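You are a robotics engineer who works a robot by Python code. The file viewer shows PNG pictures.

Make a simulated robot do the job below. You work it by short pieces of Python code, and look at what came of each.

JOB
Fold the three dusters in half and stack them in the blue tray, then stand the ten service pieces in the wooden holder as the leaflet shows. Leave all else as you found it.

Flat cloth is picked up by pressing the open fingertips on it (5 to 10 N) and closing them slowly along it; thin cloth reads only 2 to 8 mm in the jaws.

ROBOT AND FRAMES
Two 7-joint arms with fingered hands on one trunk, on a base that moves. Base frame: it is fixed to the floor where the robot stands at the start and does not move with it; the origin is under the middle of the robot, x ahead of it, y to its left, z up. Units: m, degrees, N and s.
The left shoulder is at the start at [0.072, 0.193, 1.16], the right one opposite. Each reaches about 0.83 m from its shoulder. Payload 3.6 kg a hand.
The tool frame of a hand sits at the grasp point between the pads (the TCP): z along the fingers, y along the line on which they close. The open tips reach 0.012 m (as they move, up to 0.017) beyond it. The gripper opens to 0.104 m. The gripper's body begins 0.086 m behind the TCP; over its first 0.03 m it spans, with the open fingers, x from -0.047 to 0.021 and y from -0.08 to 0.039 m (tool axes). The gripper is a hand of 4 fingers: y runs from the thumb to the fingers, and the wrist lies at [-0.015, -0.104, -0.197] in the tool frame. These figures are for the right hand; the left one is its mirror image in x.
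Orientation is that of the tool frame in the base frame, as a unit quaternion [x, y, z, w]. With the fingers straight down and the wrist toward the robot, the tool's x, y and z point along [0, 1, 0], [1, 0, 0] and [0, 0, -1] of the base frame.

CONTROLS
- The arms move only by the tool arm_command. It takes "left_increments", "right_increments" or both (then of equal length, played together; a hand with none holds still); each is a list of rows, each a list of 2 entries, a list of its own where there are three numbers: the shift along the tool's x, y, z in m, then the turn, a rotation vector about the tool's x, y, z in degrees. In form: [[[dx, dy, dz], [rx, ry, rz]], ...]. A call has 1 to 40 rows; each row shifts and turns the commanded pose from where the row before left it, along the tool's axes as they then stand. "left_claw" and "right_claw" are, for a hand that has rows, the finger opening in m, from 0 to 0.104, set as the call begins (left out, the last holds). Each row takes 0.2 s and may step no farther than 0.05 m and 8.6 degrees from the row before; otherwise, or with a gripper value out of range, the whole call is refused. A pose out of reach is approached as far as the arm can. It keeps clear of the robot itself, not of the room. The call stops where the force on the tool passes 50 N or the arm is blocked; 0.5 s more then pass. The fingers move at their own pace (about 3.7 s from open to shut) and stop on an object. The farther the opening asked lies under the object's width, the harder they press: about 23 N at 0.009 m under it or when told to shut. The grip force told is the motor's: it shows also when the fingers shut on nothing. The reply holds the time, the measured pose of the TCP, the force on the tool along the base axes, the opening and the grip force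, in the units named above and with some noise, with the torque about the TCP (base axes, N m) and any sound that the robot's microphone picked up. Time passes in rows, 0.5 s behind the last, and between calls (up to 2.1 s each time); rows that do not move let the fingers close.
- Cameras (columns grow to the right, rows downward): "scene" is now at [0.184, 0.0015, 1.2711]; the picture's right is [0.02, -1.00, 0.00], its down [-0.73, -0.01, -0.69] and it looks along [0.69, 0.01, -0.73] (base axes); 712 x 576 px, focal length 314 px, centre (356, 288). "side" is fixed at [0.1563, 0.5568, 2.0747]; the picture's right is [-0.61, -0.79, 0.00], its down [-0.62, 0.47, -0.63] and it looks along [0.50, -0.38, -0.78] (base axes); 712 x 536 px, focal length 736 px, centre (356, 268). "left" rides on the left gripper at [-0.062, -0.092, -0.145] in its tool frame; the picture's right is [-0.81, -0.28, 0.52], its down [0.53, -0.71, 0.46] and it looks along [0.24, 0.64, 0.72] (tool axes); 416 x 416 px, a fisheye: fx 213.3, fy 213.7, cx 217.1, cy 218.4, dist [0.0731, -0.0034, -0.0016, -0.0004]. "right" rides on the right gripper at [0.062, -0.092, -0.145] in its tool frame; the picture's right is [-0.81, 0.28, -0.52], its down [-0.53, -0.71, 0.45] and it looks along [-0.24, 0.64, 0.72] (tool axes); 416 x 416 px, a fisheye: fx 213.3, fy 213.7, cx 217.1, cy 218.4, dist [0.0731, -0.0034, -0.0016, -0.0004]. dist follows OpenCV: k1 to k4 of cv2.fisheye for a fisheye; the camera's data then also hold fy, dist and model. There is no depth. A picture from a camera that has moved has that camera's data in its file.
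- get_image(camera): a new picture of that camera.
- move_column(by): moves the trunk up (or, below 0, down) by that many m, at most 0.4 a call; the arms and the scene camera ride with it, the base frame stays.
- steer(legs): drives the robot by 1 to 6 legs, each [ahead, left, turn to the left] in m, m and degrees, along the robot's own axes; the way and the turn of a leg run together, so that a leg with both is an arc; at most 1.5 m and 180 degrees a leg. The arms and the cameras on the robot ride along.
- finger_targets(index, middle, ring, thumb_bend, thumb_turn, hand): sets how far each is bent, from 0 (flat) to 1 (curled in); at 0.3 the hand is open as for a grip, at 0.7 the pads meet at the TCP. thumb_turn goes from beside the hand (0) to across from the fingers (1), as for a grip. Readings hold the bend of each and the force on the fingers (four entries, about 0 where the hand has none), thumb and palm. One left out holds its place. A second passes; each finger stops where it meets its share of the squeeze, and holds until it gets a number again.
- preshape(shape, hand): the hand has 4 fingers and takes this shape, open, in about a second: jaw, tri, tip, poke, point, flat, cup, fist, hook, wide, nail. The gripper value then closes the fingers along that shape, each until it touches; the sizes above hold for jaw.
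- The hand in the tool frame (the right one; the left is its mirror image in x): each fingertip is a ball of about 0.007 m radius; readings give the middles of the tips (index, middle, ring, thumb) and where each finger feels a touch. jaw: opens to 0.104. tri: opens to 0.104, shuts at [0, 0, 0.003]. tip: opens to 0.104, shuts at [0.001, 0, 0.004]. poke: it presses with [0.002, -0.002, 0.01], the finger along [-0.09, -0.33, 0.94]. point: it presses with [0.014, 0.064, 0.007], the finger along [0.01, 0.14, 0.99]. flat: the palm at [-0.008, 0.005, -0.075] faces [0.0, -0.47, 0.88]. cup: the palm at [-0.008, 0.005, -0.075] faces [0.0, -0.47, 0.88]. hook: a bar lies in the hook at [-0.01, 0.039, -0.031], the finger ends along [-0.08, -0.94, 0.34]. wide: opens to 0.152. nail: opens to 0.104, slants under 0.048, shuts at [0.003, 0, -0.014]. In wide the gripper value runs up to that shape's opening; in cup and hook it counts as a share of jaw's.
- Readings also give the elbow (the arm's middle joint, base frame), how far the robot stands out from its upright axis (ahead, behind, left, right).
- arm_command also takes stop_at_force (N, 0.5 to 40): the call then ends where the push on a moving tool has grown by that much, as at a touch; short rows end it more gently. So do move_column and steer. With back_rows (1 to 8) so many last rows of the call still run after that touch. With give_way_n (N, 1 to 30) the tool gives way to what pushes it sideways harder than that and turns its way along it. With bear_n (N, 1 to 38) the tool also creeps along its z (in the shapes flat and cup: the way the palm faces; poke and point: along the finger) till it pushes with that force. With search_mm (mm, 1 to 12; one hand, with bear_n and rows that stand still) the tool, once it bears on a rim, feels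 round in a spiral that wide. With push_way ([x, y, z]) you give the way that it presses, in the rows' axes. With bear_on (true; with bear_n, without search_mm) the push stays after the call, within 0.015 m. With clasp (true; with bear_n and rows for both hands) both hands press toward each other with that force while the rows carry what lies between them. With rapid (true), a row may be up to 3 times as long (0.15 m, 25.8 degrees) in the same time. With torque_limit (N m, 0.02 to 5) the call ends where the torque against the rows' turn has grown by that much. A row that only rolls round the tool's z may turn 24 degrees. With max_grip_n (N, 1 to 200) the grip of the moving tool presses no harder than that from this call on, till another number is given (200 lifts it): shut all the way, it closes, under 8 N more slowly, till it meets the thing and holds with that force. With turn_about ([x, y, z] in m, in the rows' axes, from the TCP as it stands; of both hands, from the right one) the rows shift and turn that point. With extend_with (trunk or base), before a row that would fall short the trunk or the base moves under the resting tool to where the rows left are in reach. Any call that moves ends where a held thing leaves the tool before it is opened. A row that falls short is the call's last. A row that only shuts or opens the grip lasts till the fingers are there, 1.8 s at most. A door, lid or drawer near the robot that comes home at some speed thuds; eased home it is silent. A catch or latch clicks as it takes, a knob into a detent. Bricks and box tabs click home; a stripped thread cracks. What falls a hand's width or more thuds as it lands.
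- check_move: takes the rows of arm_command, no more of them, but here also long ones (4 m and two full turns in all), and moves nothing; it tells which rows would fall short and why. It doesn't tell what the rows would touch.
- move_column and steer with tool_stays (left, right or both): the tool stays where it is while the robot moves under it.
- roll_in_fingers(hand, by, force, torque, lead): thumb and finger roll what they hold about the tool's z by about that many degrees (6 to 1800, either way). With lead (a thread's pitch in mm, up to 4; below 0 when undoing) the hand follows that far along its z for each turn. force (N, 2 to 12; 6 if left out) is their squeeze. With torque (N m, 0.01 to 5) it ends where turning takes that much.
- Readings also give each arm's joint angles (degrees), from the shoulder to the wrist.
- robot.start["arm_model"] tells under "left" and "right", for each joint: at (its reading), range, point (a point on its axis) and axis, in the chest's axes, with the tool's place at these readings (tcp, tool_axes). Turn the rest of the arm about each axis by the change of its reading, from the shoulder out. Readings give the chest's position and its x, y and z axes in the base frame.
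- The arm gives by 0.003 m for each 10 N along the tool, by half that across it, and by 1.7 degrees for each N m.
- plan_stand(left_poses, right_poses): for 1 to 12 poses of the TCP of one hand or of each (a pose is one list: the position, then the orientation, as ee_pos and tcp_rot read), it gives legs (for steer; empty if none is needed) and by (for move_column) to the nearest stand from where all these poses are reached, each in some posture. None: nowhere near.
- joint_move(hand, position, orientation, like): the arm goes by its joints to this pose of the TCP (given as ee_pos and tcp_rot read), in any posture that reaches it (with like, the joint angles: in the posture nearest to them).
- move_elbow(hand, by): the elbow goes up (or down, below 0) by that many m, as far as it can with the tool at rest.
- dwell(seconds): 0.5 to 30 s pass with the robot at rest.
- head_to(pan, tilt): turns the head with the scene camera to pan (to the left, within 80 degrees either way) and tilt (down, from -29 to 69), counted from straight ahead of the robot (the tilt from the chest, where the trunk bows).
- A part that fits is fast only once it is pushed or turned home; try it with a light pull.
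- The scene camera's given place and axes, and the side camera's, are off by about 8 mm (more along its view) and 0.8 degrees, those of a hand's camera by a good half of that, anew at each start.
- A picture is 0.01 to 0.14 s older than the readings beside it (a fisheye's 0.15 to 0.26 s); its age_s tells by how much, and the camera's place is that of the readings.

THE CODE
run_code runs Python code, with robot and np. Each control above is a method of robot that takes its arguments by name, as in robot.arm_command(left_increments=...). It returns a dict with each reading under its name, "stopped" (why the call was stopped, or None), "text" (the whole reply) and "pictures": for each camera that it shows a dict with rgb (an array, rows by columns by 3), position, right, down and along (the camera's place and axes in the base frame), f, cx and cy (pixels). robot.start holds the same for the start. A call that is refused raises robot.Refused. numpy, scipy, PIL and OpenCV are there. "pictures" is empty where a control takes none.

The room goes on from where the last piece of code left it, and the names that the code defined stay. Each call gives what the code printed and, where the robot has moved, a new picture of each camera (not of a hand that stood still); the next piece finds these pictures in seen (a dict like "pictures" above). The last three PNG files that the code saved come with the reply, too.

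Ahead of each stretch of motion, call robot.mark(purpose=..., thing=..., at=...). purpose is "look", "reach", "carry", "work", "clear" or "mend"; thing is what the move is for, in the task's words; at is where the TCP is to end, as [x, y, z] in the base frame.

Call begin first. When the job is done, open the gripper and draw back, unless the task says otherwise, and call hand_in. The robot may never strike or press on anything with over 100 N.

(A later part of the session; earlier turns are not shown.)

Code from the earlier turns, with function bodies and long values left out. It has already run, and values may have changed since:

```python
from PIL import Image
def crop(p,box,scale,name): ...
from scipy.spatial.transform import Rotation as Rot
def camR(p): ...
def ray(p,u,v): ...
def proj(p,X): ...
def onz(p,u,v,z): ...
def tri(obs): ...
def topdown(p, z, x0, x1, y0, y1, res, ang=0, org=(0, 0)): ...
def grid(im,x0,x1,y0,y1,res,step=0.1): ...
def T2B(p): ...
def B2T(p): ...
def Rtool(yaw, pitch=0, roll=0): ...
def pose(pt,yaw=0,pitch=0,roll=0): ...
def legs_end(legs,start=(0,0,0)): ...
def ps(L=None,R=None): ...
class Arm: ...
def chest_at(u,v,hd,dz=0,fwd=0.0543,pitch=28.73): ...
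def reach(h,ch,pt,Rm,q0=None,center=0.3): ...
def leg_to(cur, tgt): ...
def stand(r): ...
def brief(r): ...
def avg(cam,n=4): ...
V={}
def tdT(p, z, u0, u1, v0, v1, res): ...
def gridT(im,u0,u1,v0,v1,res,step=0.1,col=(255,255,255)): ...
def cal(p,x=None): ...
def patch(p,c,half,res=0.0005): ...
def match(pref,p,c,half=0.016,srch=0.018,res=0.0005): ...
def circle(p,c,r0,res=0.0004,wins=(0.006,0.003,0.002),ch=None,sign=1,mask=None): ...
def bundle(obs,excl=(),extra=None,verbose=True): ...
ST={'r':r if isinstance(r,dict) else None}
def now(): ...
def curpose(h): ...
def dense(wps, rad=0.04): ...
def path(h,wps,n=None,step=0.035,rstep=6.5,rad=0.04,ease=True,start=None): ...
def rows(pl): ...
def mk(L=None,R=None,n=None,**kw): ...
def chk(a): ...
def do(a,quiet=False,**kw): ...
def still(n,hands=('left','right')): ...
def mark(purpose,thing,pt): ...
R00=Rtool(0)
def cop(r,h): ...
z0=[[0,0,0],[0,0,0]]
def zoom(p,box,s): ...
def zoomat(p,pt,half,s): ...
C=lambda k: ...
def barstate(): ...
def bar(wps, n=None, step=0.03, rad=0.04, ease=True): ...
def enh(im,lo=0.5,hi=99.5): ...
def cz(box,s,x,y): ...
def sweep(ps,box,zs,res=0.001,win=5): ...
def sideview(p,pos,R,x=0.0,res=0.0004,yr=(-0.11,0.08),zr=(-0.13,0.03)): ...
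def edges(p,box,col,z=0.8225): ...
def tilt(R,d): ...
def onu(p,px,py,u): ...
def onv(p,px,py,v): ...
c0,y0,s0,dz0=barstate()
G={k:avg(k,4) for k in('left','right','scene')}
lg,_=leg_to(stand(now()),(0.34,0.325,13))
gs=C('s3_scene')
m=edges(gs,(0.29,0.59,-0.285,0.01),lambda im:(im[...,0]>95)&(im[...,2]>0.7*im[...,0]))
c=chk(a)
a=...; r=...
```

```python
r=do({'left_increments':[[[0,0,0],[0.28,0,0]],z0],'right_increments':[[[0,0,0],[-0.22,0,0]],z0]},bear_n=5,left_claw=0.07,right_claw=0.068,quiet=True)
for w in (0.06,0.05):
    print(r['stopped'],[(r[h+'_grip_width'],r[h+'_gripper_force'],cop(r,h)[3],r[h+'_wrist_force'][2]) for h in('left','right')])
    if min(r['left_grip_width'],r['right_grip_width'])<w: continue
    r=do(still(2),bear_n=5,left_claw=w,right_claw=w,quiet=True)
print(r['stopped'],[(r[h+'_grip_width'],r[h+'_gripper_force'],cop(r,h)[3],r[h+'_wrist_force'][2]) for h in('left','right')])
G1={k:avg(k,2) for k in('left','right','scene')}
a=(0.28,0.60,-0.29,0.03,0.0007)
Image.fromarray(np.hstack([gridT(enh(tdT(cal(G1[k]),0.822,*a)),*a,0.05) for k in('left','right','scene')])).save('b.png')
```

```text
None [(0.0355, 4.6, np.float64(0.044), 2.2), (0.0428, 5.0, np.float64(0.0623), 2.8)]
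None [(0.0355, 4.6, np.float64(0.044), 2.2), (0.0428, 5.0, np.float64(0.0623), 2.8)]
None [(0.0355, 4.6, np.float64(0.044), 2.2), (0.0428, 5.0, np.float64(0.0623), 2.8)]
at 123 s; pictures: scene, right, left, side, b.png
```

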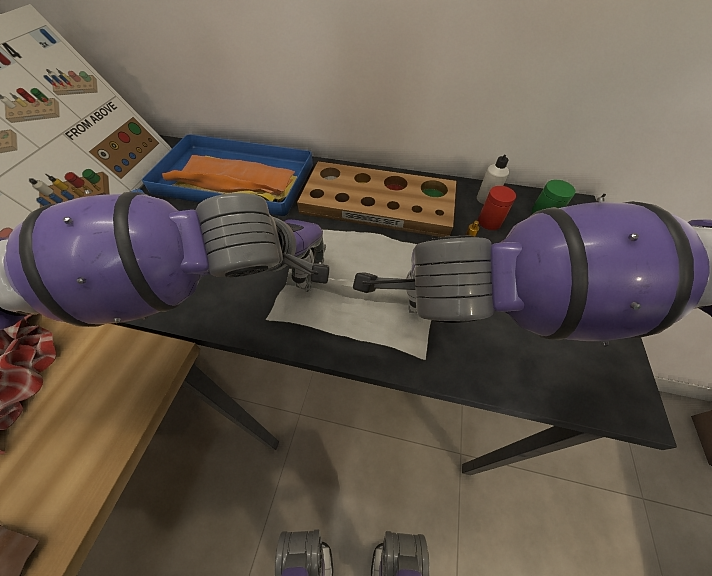

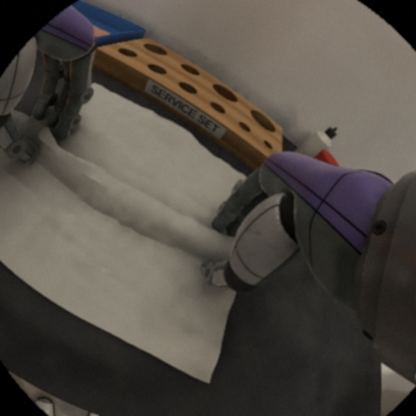

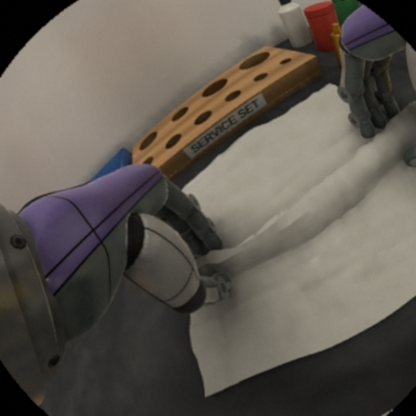

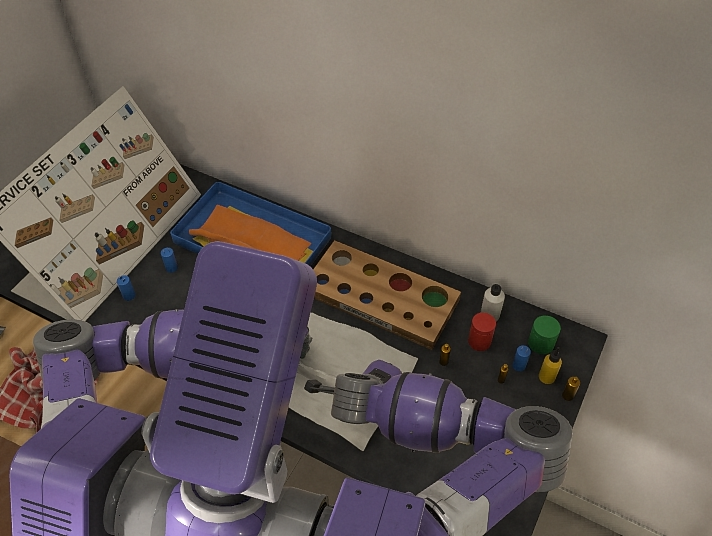

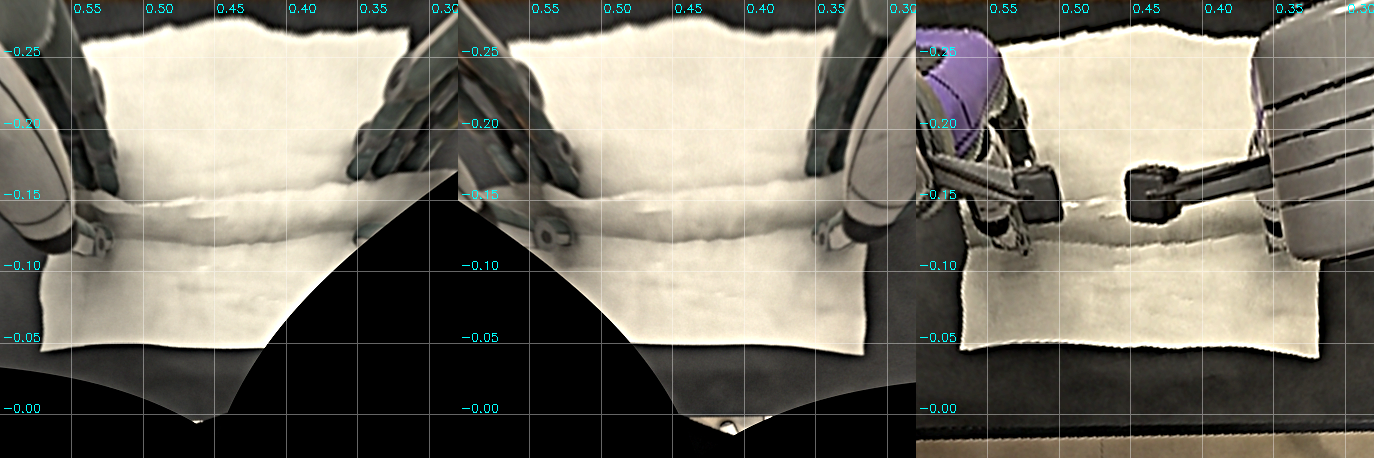

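```python
print(r['left_fingertips'],r['right_fingertips'])
aL=[[[0,0,0],[-0.6,0,0]]]+[[[0,0.004,0],[0,0,0]]]*5
aR=[[[0,0,0],[-0.6,0,0]]]+[[[0,0.003,0],[0,0,0]]]*5
r=do({'left_increments':aL,'right_increments':aR},bear_n=4)
print([(r[h+'_grip_width'],r[h+'_gripper_force'],cop(r,h)[3],r[h+'_fingertips']) for h in('left','right')])
G1={k:avg(k,2) for k in('left','right','scene')}
a=(0.28,0.60,-0.29,0.03,0.0007)
Image.fromarray(np.hstack([gridT(enh(tdT(cal(G1[k]),0.822,*a)),*a,0.05) for k in('left','right','scene')])).save('b.png')
```

```text
[[-0.0055, 0.018, 0.0022], [0.0113, 0.0264, 0.0028], [0.0278, 0.0256, 0.0008], [-0.0024, -0.0136, 0.0]] [[0.0062, 0.0283, 0.0042], [-0.0104, 0.0337, 0.0028], [-0.0284, 0.0341, 0.0022], [0.001, -0.0174, 0.0014]]
left T [ 0.5267 -0.1504  0.833 ] F [-0.3, 0.3, 0.1] w 0.0619 gf 0.0 q [ 89  42 -80 116  33 -72  64] elb [0.78 0.13 1.04]
right T [ 0.3487 -0.1491  0.8332] F [-0.4, 1.0, 0.6] w 0.0387 gf 1.0 q [102  40 -98 125  31 -89 103] elb [ 0.05 -0.06  1.08]
stand (np.float64(0.3371), np.float64(0.3267), np.float64(12.86)) chest [0.5092, 0.5024, 1.168] t 124.6 stopped stopped in row 6 (left hand): the held thing left the tool; the commanded pose is now the measured one
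>> left joints allow a turn about the tool's z of: [210.0, -120.0]
>> right joints allow a turn about the tool's z of: [80.0, -70.0]
>> stopped in row 6 (left hand): the held thing left the tool; the commanded pose is now the measured one
[(0.0619, 0.0, np.float64(0.41), [[-0.0052, 0.0404, 0.0047], [0.0112, 0.0389, 0.0047], [0.0268, 0.0376, 0.0009], [0.0004, -0.0422, 0.0024]]), (0.0387, 1.0, np.float64(0.115), [[0.0057, 0.0266, 0.0038], [-0.0103, 0.027, 0.0038], [-0.0279, 0.0211, 0.0002], [-0.0004, -0.0262, 0.0025]])]
at 125 s; pictures: scene, right, left, side, b.png
```

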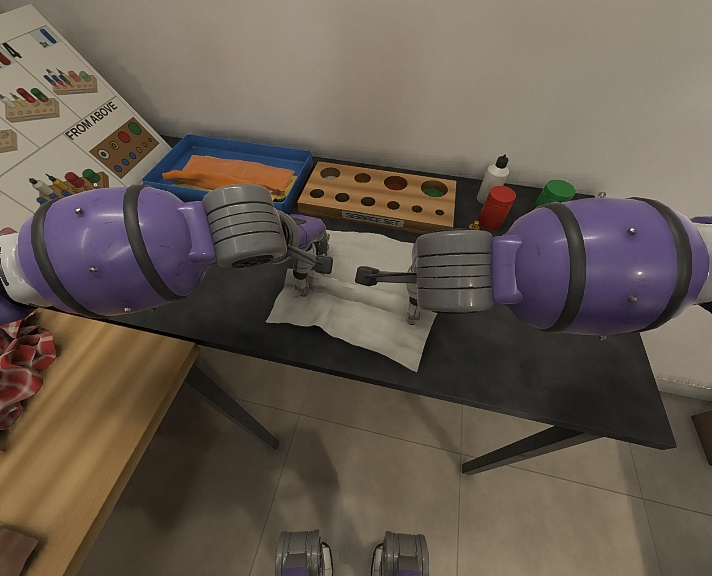

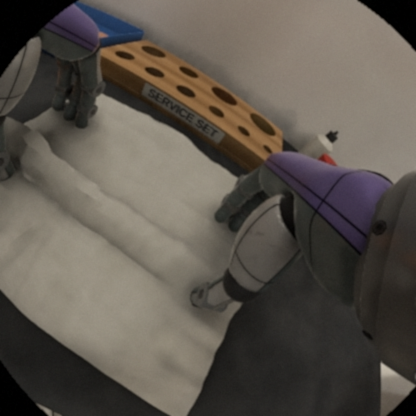

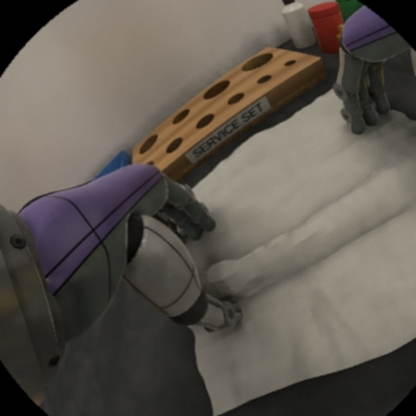

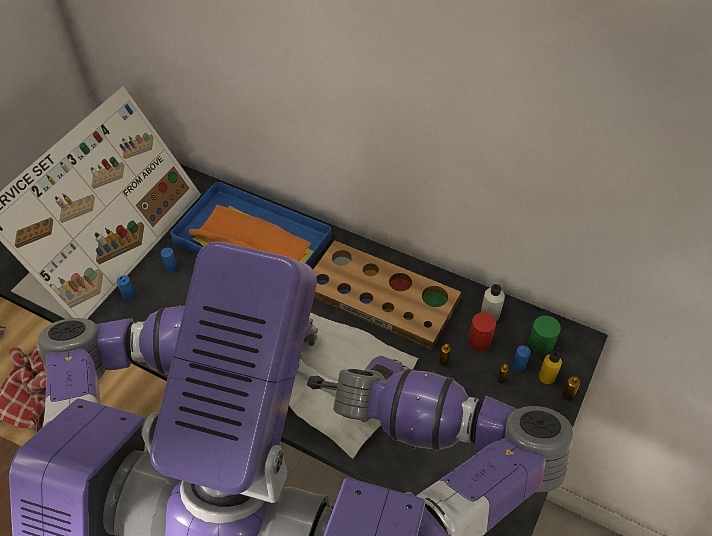

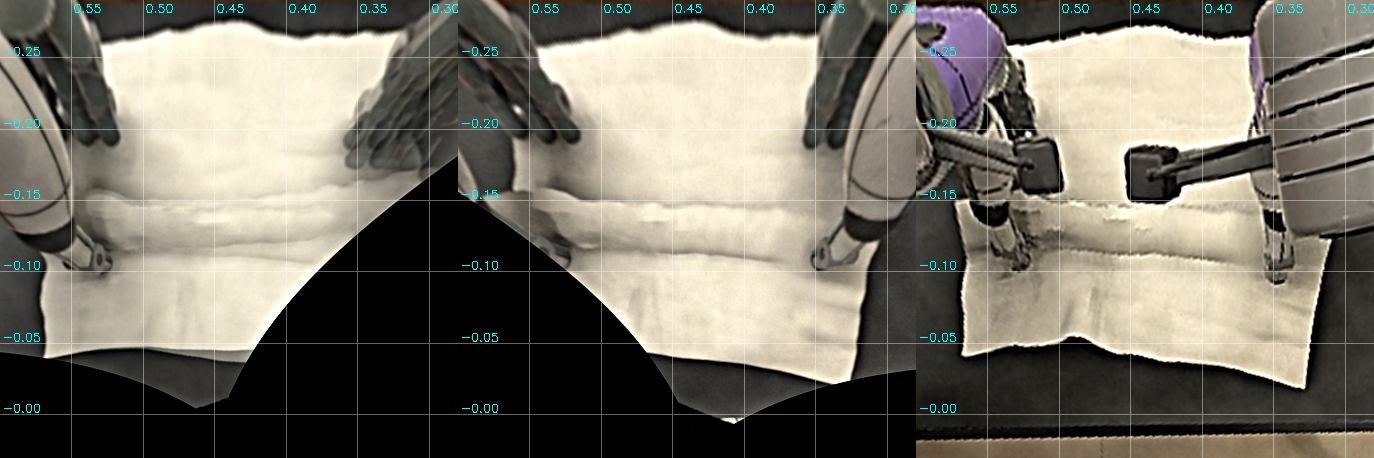

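```python
Rl=tilt(R00,-0.6); Rr=tilt(R00,-0.45)
a=mk(L=[([0.527,-0.153,0.840],Rl)],R=[([0.348,-0.146,0.838],Rr)],n=1)
for k in a: a[k]+=[z0]*2
r=do(a,left_claw=0.054,right_claw=0.068,quiet=True)
a=mk(L=[([0.527,-0.153,0.835],Rl)],R=[([0.348,-0.146,0.835],Rr)],n=1)
for k in a: a[k]+=[z0]*4
r=do(a,bear_n=5)
print([(r[h+'_grip_width'],r[h+'_gripper_force'],cop(r,h)[3],r[h+'_fingertips']) for h in('left','right')])
G1={k:avg(k,2) for k in('left','right','scene')}
a=(0.28,0.60,-0.29,0.03,0.0007)
Image.fromarray(np.hstack([gridT(enh(tdT(cal(G1[k]),0.822,*a)),*a,0.05) for k in('left','right','scene')])).save('b.png')
```

```text
left T [ 0.5267 -0.1534  0.833 ] F [0.4, 0.5, 6.5] w 0.0536 gf 0.0 q [ 89  42 -79 115  33 -72  64] elb [0.77 0.13 1.04]
right T [ 0.3482 -0.1462  0.8326] F [-0.8, 0.0, 5.4] w 0.0683 gf 0.1 q [102  40 -98 124  31 -90 103] elb [ 0.05 -0.06  1.08]
stand (np.float64(0.3372), np.float64(0.3268), np.float64(12.86)) chest [0.5088, 0.5029, 1.1681] t 128.1 stopped None
>> left_mean force: [0.27, 0.8, 5.21]
>> right_mean force: [-0.75, 0.19, 4.69]
>> left joints allow a turn about the tool's z of: [210.0, -120.0]
>> right joints allow a turn about the tool's z of: [80.0, -70.0]
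[(0.0536, 0.0, np.float64(-0.0058), [[-0.0056, 0.0327, 0.0046], [0.0106, 0.0325, 0.0044], [0.028, 0.0337, 0.0006], [-0.0001, -0.035, 0.0032]]), (0.0683, 0.1, np.float64(-0.0258), [[0.0061, 0.041, 0.0052], [-0.0106, 0.0405, 0.0039], [-0.0281, 0.041, 0.0004], [-0.0012, -0.042, 0.0025]])]
at 128 s; pictures: scene, right, left, side, b.png
```

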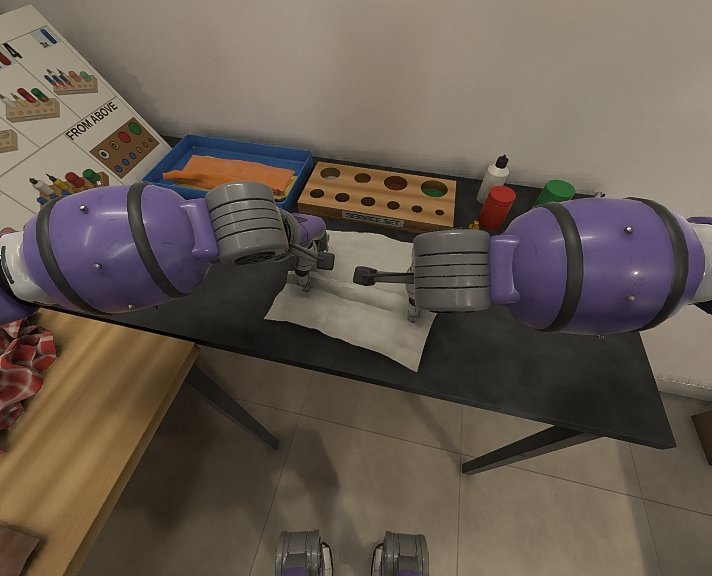

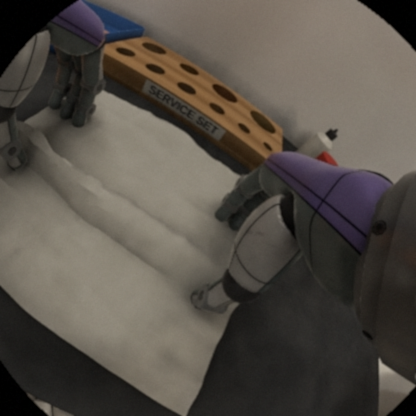

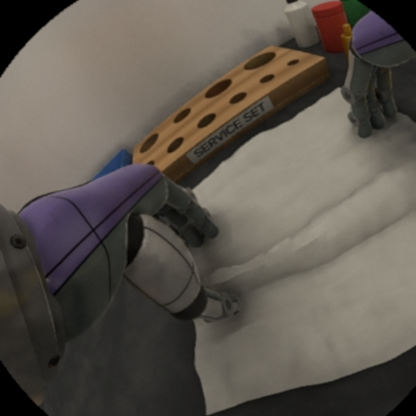

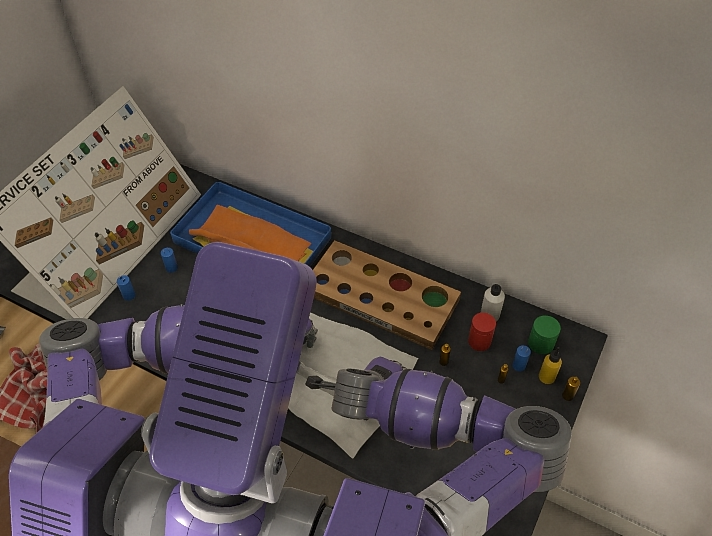

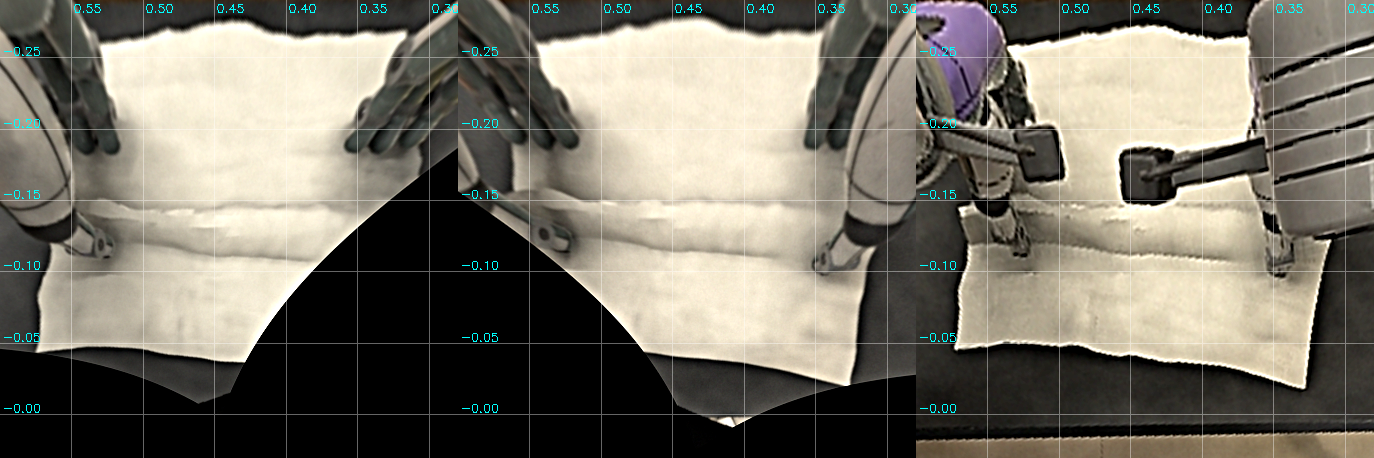

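```python
aL=[[[0,0.004,0],[0,0,0]]]*3+[z0]*8
aR=[[[0,0.003,0],[0,0,0]]]*3+[z0]*8
r=do({'left_increments':aL,'right_increments':aR},bear_n=4.5,left_claw=0.0,right_claw=0.0)
print([(r[h+'_grip_width'],r[h+'_gripper_force'],cop(r,h)[3],r[h+'_fingertips']) for h in('left','right')])
G1={k:avg(k,2) for k in('left','right','scene')}
a=(0.28,0.60,-0.29,0.03,0.0007)
Image.fromarray(np.hstack([gridT(enh(tdT(cal(G1[k]),0.822,*a)),*a,0.05) for k in('left','right','scene')])).save('b.png')
```

```text
left T [ 0.5256 -0.1645  0.8326] F [-1.2, 2.3, 4.8] w 0.0085 gf 23.0 q [ 90  40 -79 112  34 -71  63] elb [0.77 0.12 1.04]
right T [ 0.3483 -0.1554  0.8332] F [-0.9, 1.2, 6.5] w 0.0186 gf 0.1 q [102  40 -97 123  32 -89 102] elb [ 0.05 -0.06  1.08]
stand (np.float64(0.3371), np.float64(0.3267), np.float64(12.86)) chest [0.509, 0.5025, 1.168] t 130.8 stopped None
>> left_mean force: [-0.4, 0.28, 4.78]
>> right_mean force: [-0.42, 0.54, 4.53]
>> left joints allow a turn about the tool's z of: [200.0, -120.0]
>> right joints allow a turn about the tool's z of: [80.0, -70.0]
[(0.0085, 23.0, np.float64(0.0027), [[-0.0064, 0.0106, 0.0021], [0.0111, 0.0066, 0.002], [0.0278, 0.0069, 0.0005], [-0.0012, -0.0054, 0.0013]]), (0.0186, 0.1, np.float64(-0.0137), [[0.0069, 0.0049, 0.0051], [-0.0107, 0.0245, 0.004], [-0.0281, 0.003, 0.0], [0.0002, -0.0207, 0.0035]])]
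at 132 s; pictures: scene, right, left, side, b.png
```

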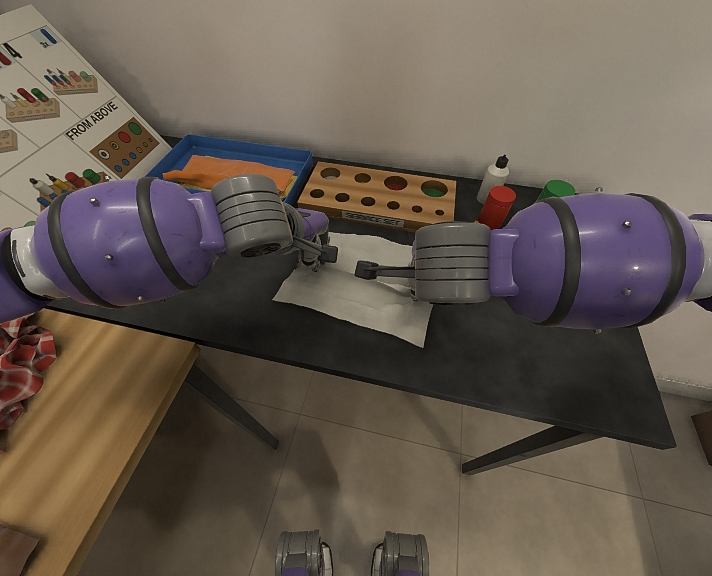

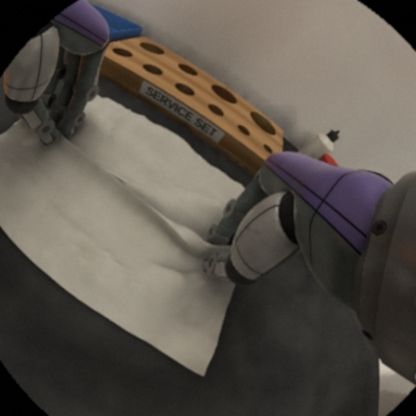

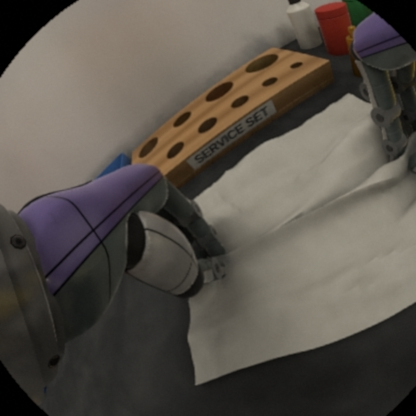

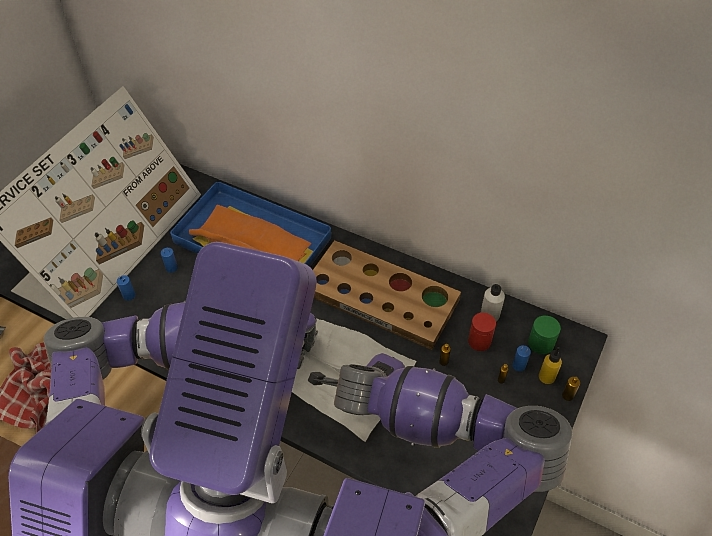

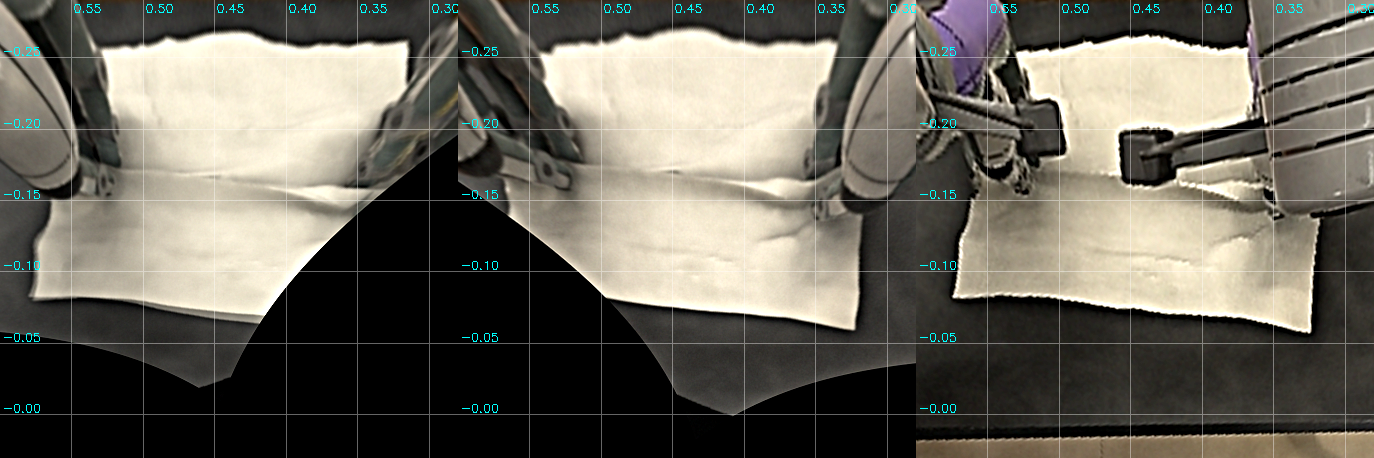

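```python
r=do(still(5),bear_n=2,left_claw=0.0,right_claw=0.0)
print([(r[h+'_grip_width'],r[h+'_gripper_force'],r[h+'_fingertips']) for h in('left','right')])
if r['right_gripper_force']>15 and r['right_grip_width']<0.01:
    r=do(mk(L=[([0.525,-0.162,0.875],R00)],R=[([0.348,-0.157,0.875],R00)],n=6))
    print([(r[h+'_grip_width'],r[h+'_gripper_force'],r[h+'_fingertips']) for h in('left','right')])
G1={k:avg(k,2) for k in('left','right','scene')}
a=(0.28,0.60,-0.29,0.03,0.0007)
Image.fromarray(np.hstack([gridT(enh(tdT(cal(G1[k]),0.822,*a)),*a,0.05) for k in('left','right','scene')])).save('b.png')
```

```text
left T [ 0.5257 -0.1642  0.8334] F [-1.5, -0.7, 2.2] w 0.0036 gf 23.2 q [ 90  40 -79 113  34 -71  63] elb [0.77 0.12 1.04]
right T [ 0.3484 -0.1548  0.8326] F [0.9, 1.1, 1.3] w 0.0054 gf 23.1 q [102  40 -97 123  32 -89 102] elb [ 0.05 -0.06  1.08]
stand (np.float64(0.3371), np.float64(0.3268), np.float64(12.85)) chest [0.509, 0.5026, 1.168] t 132.9 stopped None
>> left_mean force: [-1.18, -0.24, 2.88]
>> right_mean force: [0.32, 2.52, 2.3]
>> left joints allow a turn about the tool's z of: [200.0, -120.0]
>> right joints allow a turn about the tool's z of: [80.0, -70.0]
[(0.0036, 23.2, [[-0.0056, 0.0111, 0.0032], [0.012, 0.0072, 0.0032], [0.0283, 0.0055, 0.0006], [0.0002, -0.0032, 0.0012]]), (0.0054, 23.1, [[0.0072, 0.0034, 0.0043], [-0.0116, 0.0131, 0.0012], [-0.0279, 0.0027, 0.0008], [-0.0014, -0.0077, 0.0009]])]
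left T [ 0.5254 -0.1625  0.8738] F [-1.8, -0.8, -0.2] w 0.0034 gf 22.8 q [ 93  41 -76 116  39 -76  62] elb [0.77 0.11 1.05]
right T [ 0.3479 -0.1569  0.8738] F [1.1, 0.9, -0.3] w 0.0046 gf 23.1 q [105  41 -93 126  38 -92  99] elb [ 0.05 -0.07  1.1 ]
stand (np.float64(0.3372), np.float64(0.3268), np.float64(12.86)) chest [0.5093, 0.5022, 1.168] t 134.5 stopped None
>> left joints allow a turn about the tool's z of: [210.0, -120.0]
>> right joints allow a turn about the tool's z of: [80.0, -250.0]
[(0.0034, 22.8, [[-0.0056, 0.0111, 0.0032], [0.012, 0.0072, 0.0032], [0.0283, 0.0055, 0.0006], [0.0002, -0.0032, 0.0012]]), (0.0046, 23.1, [[0.0072, 0.0034, 0.0043], [-0.0106, 0.0122, 0.0011], [-0.0279, 0.0028, 0.0001], [-0.0023, -0.0067, 0.0013]])]
at 135 s; pictures: scene, right, left, side, b.png
```

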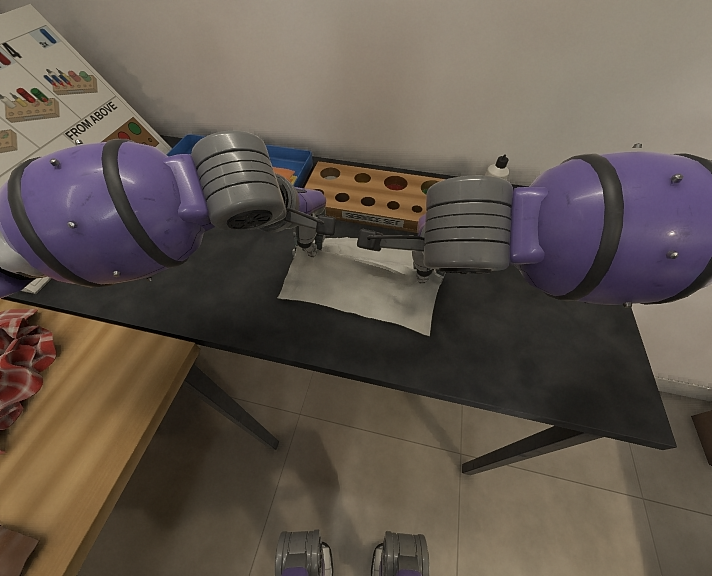

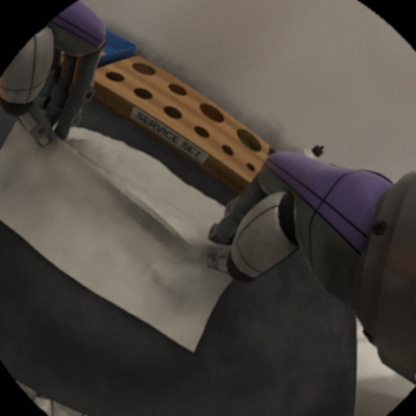

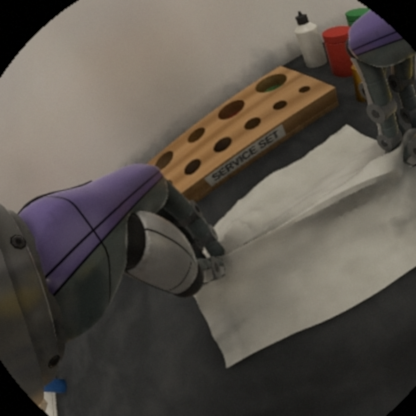

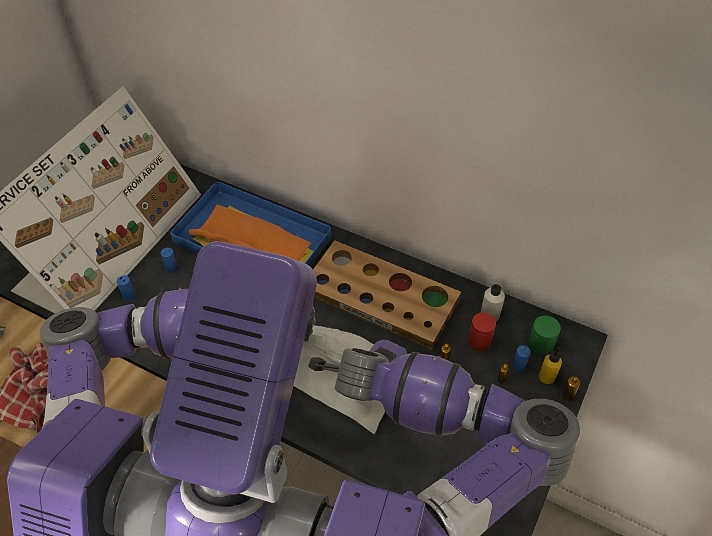

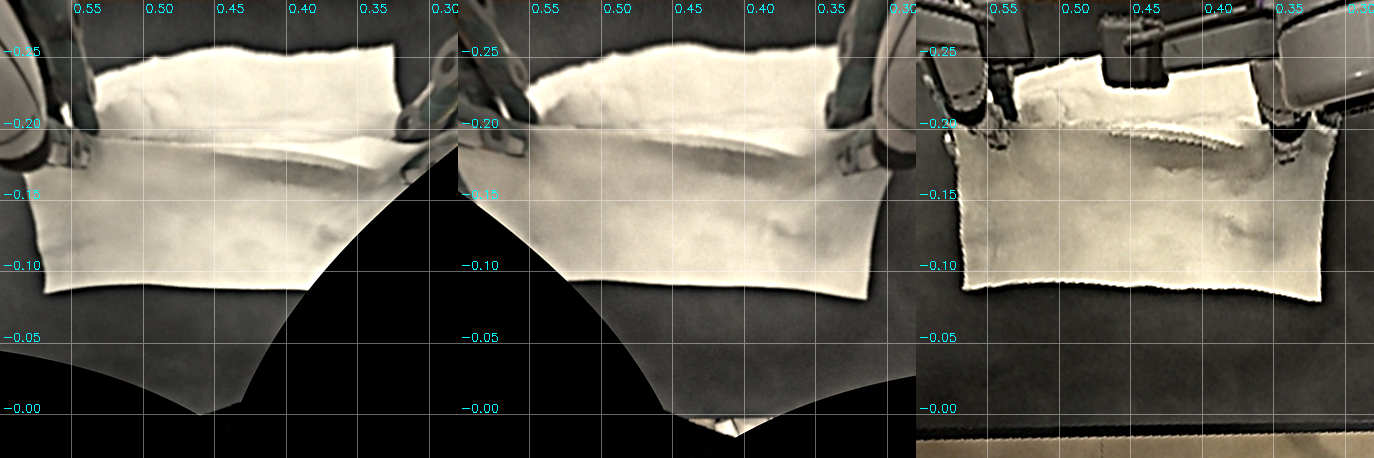

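```python
mark('work','white duster',[0.69,-0.27,1.0])
a=bar([([0.438,-0.162,0.96],-1,0.176,0,0),([0.50,-0.195,1.0],-5,0.176,0,4),([0.604,-0.25,1.0],-11.9,0.176,0,12)],step=0.022,rad=0.05)
c=chk(a)
if 'every row is in reach' in c['text']:
    r=do(a)
    if r['stopped'] is None:
        mark('carry','white duster',[0.864,-0.425,0.95])
        lg,_=leg_to(stand(now()),(0.368,0.168,26)); print(lg)
        r=robot.steer(legs=[lg]); ST['r']=r; brief(r)
```

```text
check: every row is in reach
left fingertips at the last pose, as now bent (base frame): [[1.034, 0.127, 0.999], [1.05, 0.134, 0.999], [1.065, 0.139, 1.0], [1.036, 0.141, 0.999]]
right fingertips at the last pose, as now bent (base frame): [[0.872, 0.102, 0.997], [0.856, 0.09, 1.002], [0.837, 0.096, 1.001], [0.861, 0.11, 0.998]]
left T [ 0.6901 -0.2688  1.0003] F [-1.3, -0.3, -0.5] w 0.0034 gf 23.2 q [102  50 -63  88  70 -55  10] elb [0.81 0.14 1.11]
right T [ 0.5181 -0.2314  1.0012] F [0.9, 0.4, -0.1] w 0.0043 gf 22.8 q [ 120    4  -89   87   43 -104  101] elb [ 0.24 -0.09  1.16]
stand (np.float64(0.3371), np.float64(0.3268), np.float64(12.86)) chest [0.5093, 0.5023, 1.1683] t 137.9 stopped None
>> left joints allow a turn about the tool's z of: [70.0, -60.0]
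>> right joints allow a turn about the tool's z of: [60.0, -160.0]
[0.16, -0.024, 13.1]
left T [ 0.8467 -0.3294  1.0006] F [-1.6, -0.6, 0.0] w 0.0034 gf 22.8 q [102  50 -63  88  70 -55  10] elb [0.87 0.1  1.11]
right T [ 0.6708 -0.3324  1.0009] F [0.9, 0.8, -0.4] w 0.0043 gf 22.8 q [ 120    4  -89   87   43 -104  101] elb [ 0.37 -0.26  1.16]
stand (np.float64(0.3677), np.float64(0.1692), np.float64(26.03)) chest [0.6084, 0.3794, 1.1683] t 140.0 stopped None
at 140 s; pictures: scene, right, left, side
```

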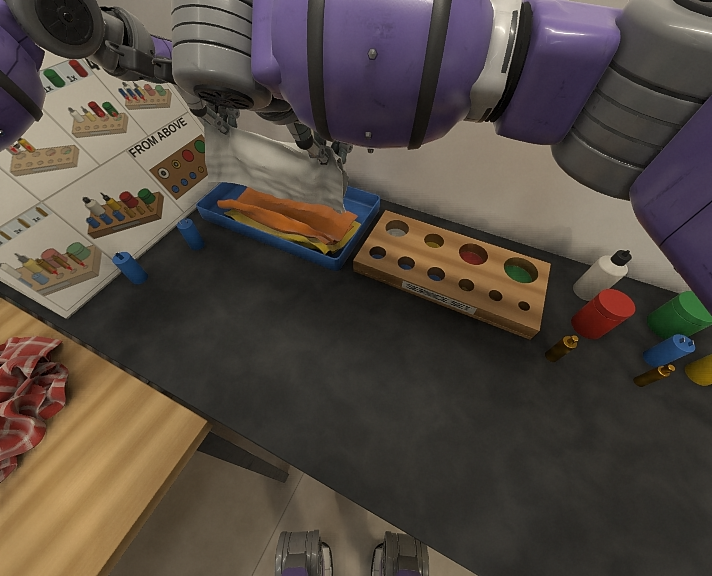

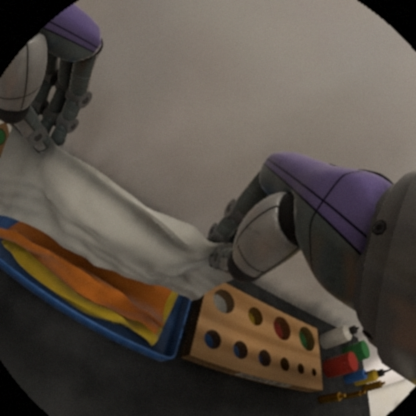

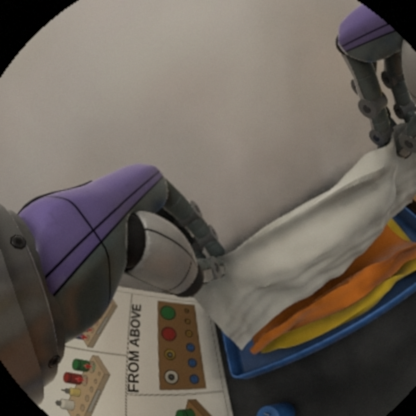

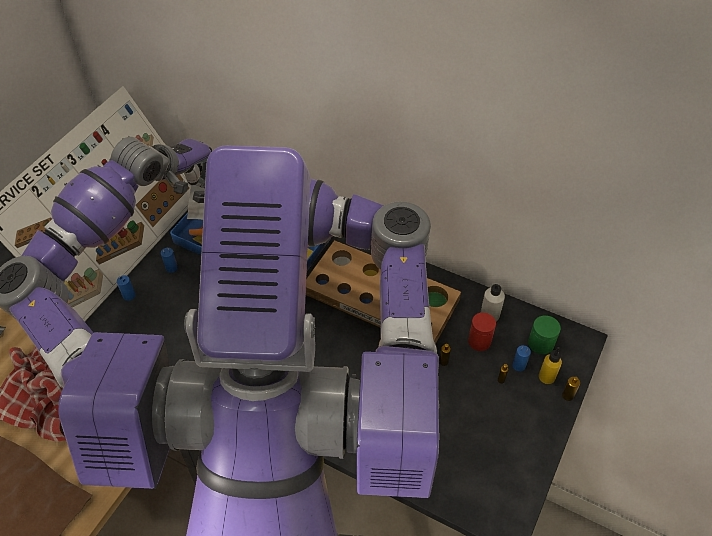

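```python
for k in('scene','left','right','side'): V['s7_'+k]=avg(k,6)
gl,gr,gs=C('s7_left'),C('s7_right'),C('s7_scene')
Image.fromarray(enh(zoom(V['s7_scene'],(190,115,390,275),6.5))).save('a.png')
Image.fromarray(np.hstack([enh(zoom(V['s7_left'],(170,110,416,390),2.7)),enh(zoom(V['s7_right'],(0,110,246,390),2.7))])).save('b.png')
X,e=tri([(gs,209,183),(gl,242,349)]); print(B2T(X),e)
X,e=tri([(gs,343,211),(gr,196,302)]); print(B2T(X),e)
```

```text
[ 0.8818 -0.2845  0.9094] [array([-0.3,  0.1]), array([ 0.1, -0.5])]
[ 0.64   -0.3314  0.9103] [array([ 0.8, -1. ]), array([-1.3,  1.2])]
at 141 s; pictures: a.png, b.png
```

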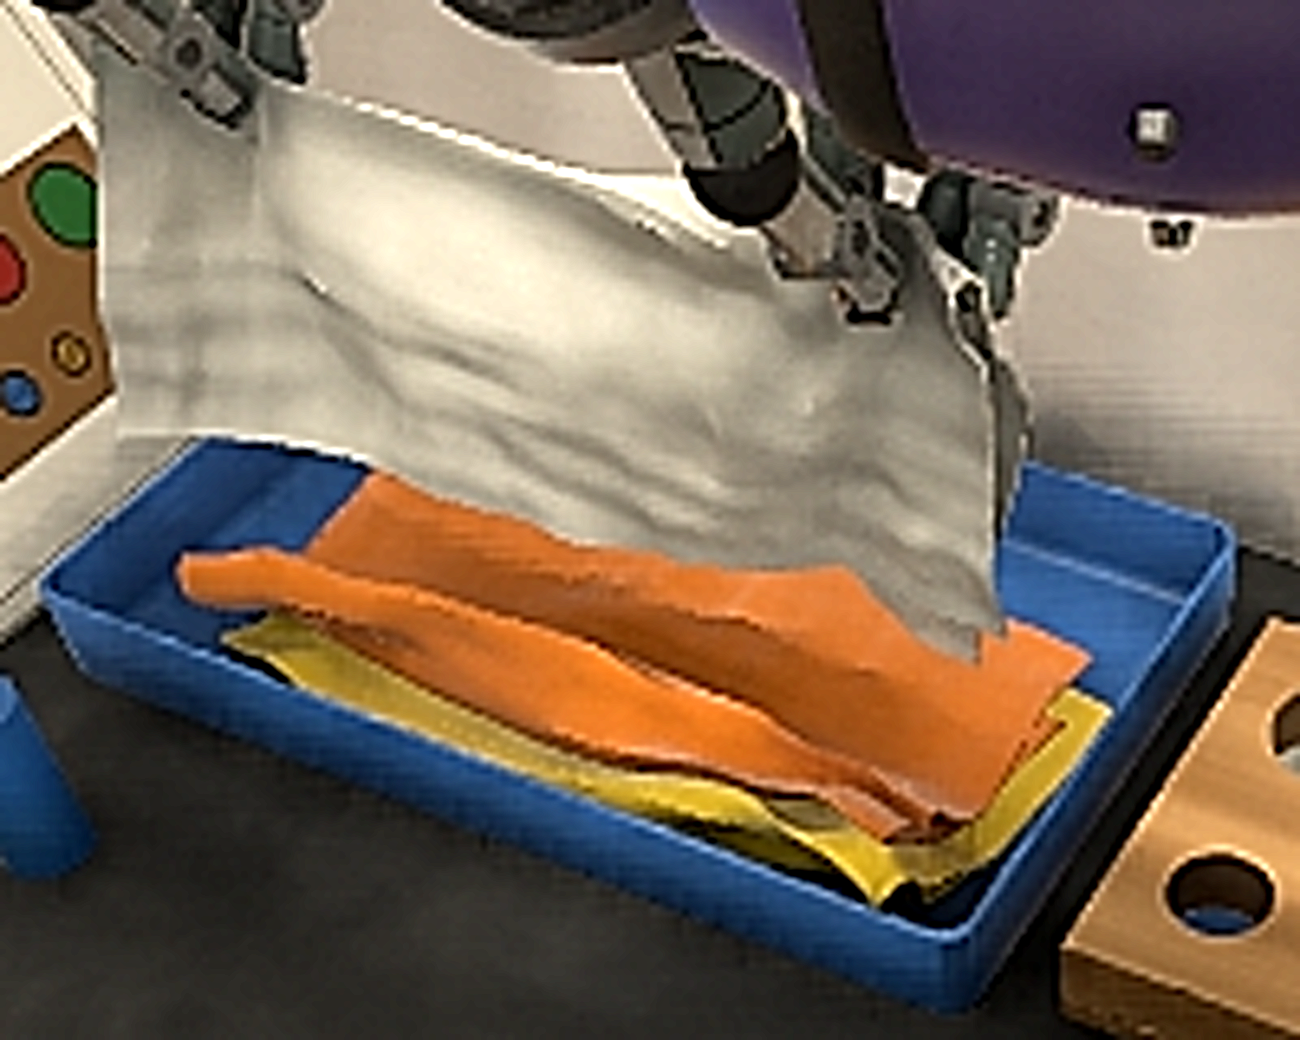

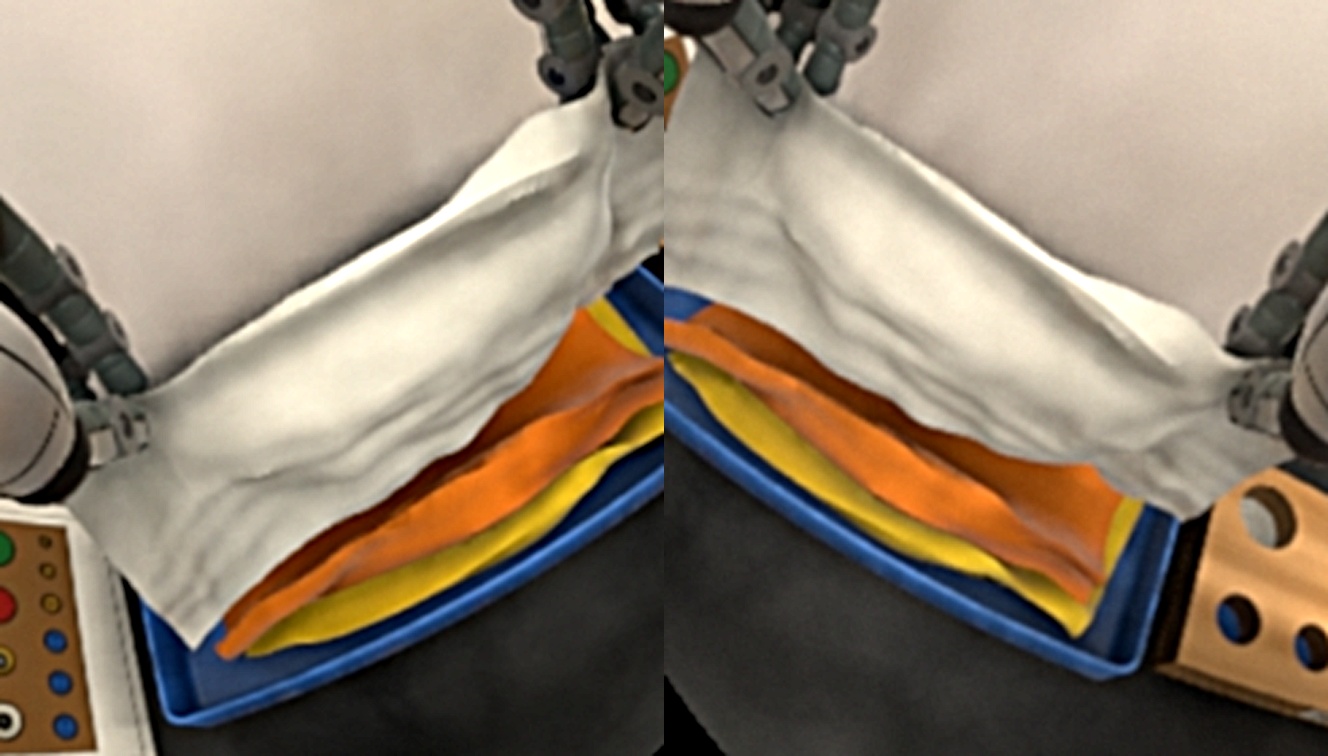

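```python
a=bar([([0.772,-0.42,0.99],1.2,0.175,0,27),([0.775,-0.432,0.955],-0.5,0.175,0.006,30)],step=0.018,rstep=3) if False else bar([([0.772,-0.42,0.99],1.2,0.175,0,27),([0.775,-0.432,0.955],-0.5,0.175,0.006,30)],step=0.018)
c=chk(a)
if 'every row is in reach' in c['text']:
    r=do(a)
    G={k:avg(k,3) for k in('left','right','scene')}
    Image.fromarray(np.hstack([enh(zoom(G['left'],(150,80,416,400),2.5)),enh(zoom(G['right'],(0,80,266,400),2.5))])).save('a.png')
```

```text
check: every row is in reach
left fingertips at the last pose, as now bent (base frame): [[1.26, 0.045, 0.96], [1.274, 0.055, 0.958], [1.288, 0.063, 0.959], [1.26, 0.059, 0.955]]
right fingertips at the last pose, as now bent (base frame): [[1.108, -0.013, 0.95], [1.094, -0.026, 0.957], [1.075, -0.024, 0.953], [1.095, -0.008, 0.948]]
left T [ 0.8628 -0.4331  0.957 ] F [-1.3, 0.1, -0.3] w 0.0034 gf 23.1 q [ 94  36 -59  64  76 -29 -11] elb [0.83 0.04 1.06]
right T [ 0.6885 -0.4314  0.9512] F [0.5, 0.7, 0.2] w 0.0043 gf 22.8 q [ 115    0 -101   69   24  -91  103] elb [ 0.39 -0.24  1.13]
stand (np.float64(0.3677), np.float64(0.169), np.float64(26.03)) chest [0.6089, 0.379, 1.1685] t 143.6 stopped None
>> left joints allow a turn about the tool's z of: [0.0, 0.0]
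>> right joints allow a turn about the tool's z of: [40.0, -90.0]
at 144 s; pictures: scene, right, left, side, a.png
```

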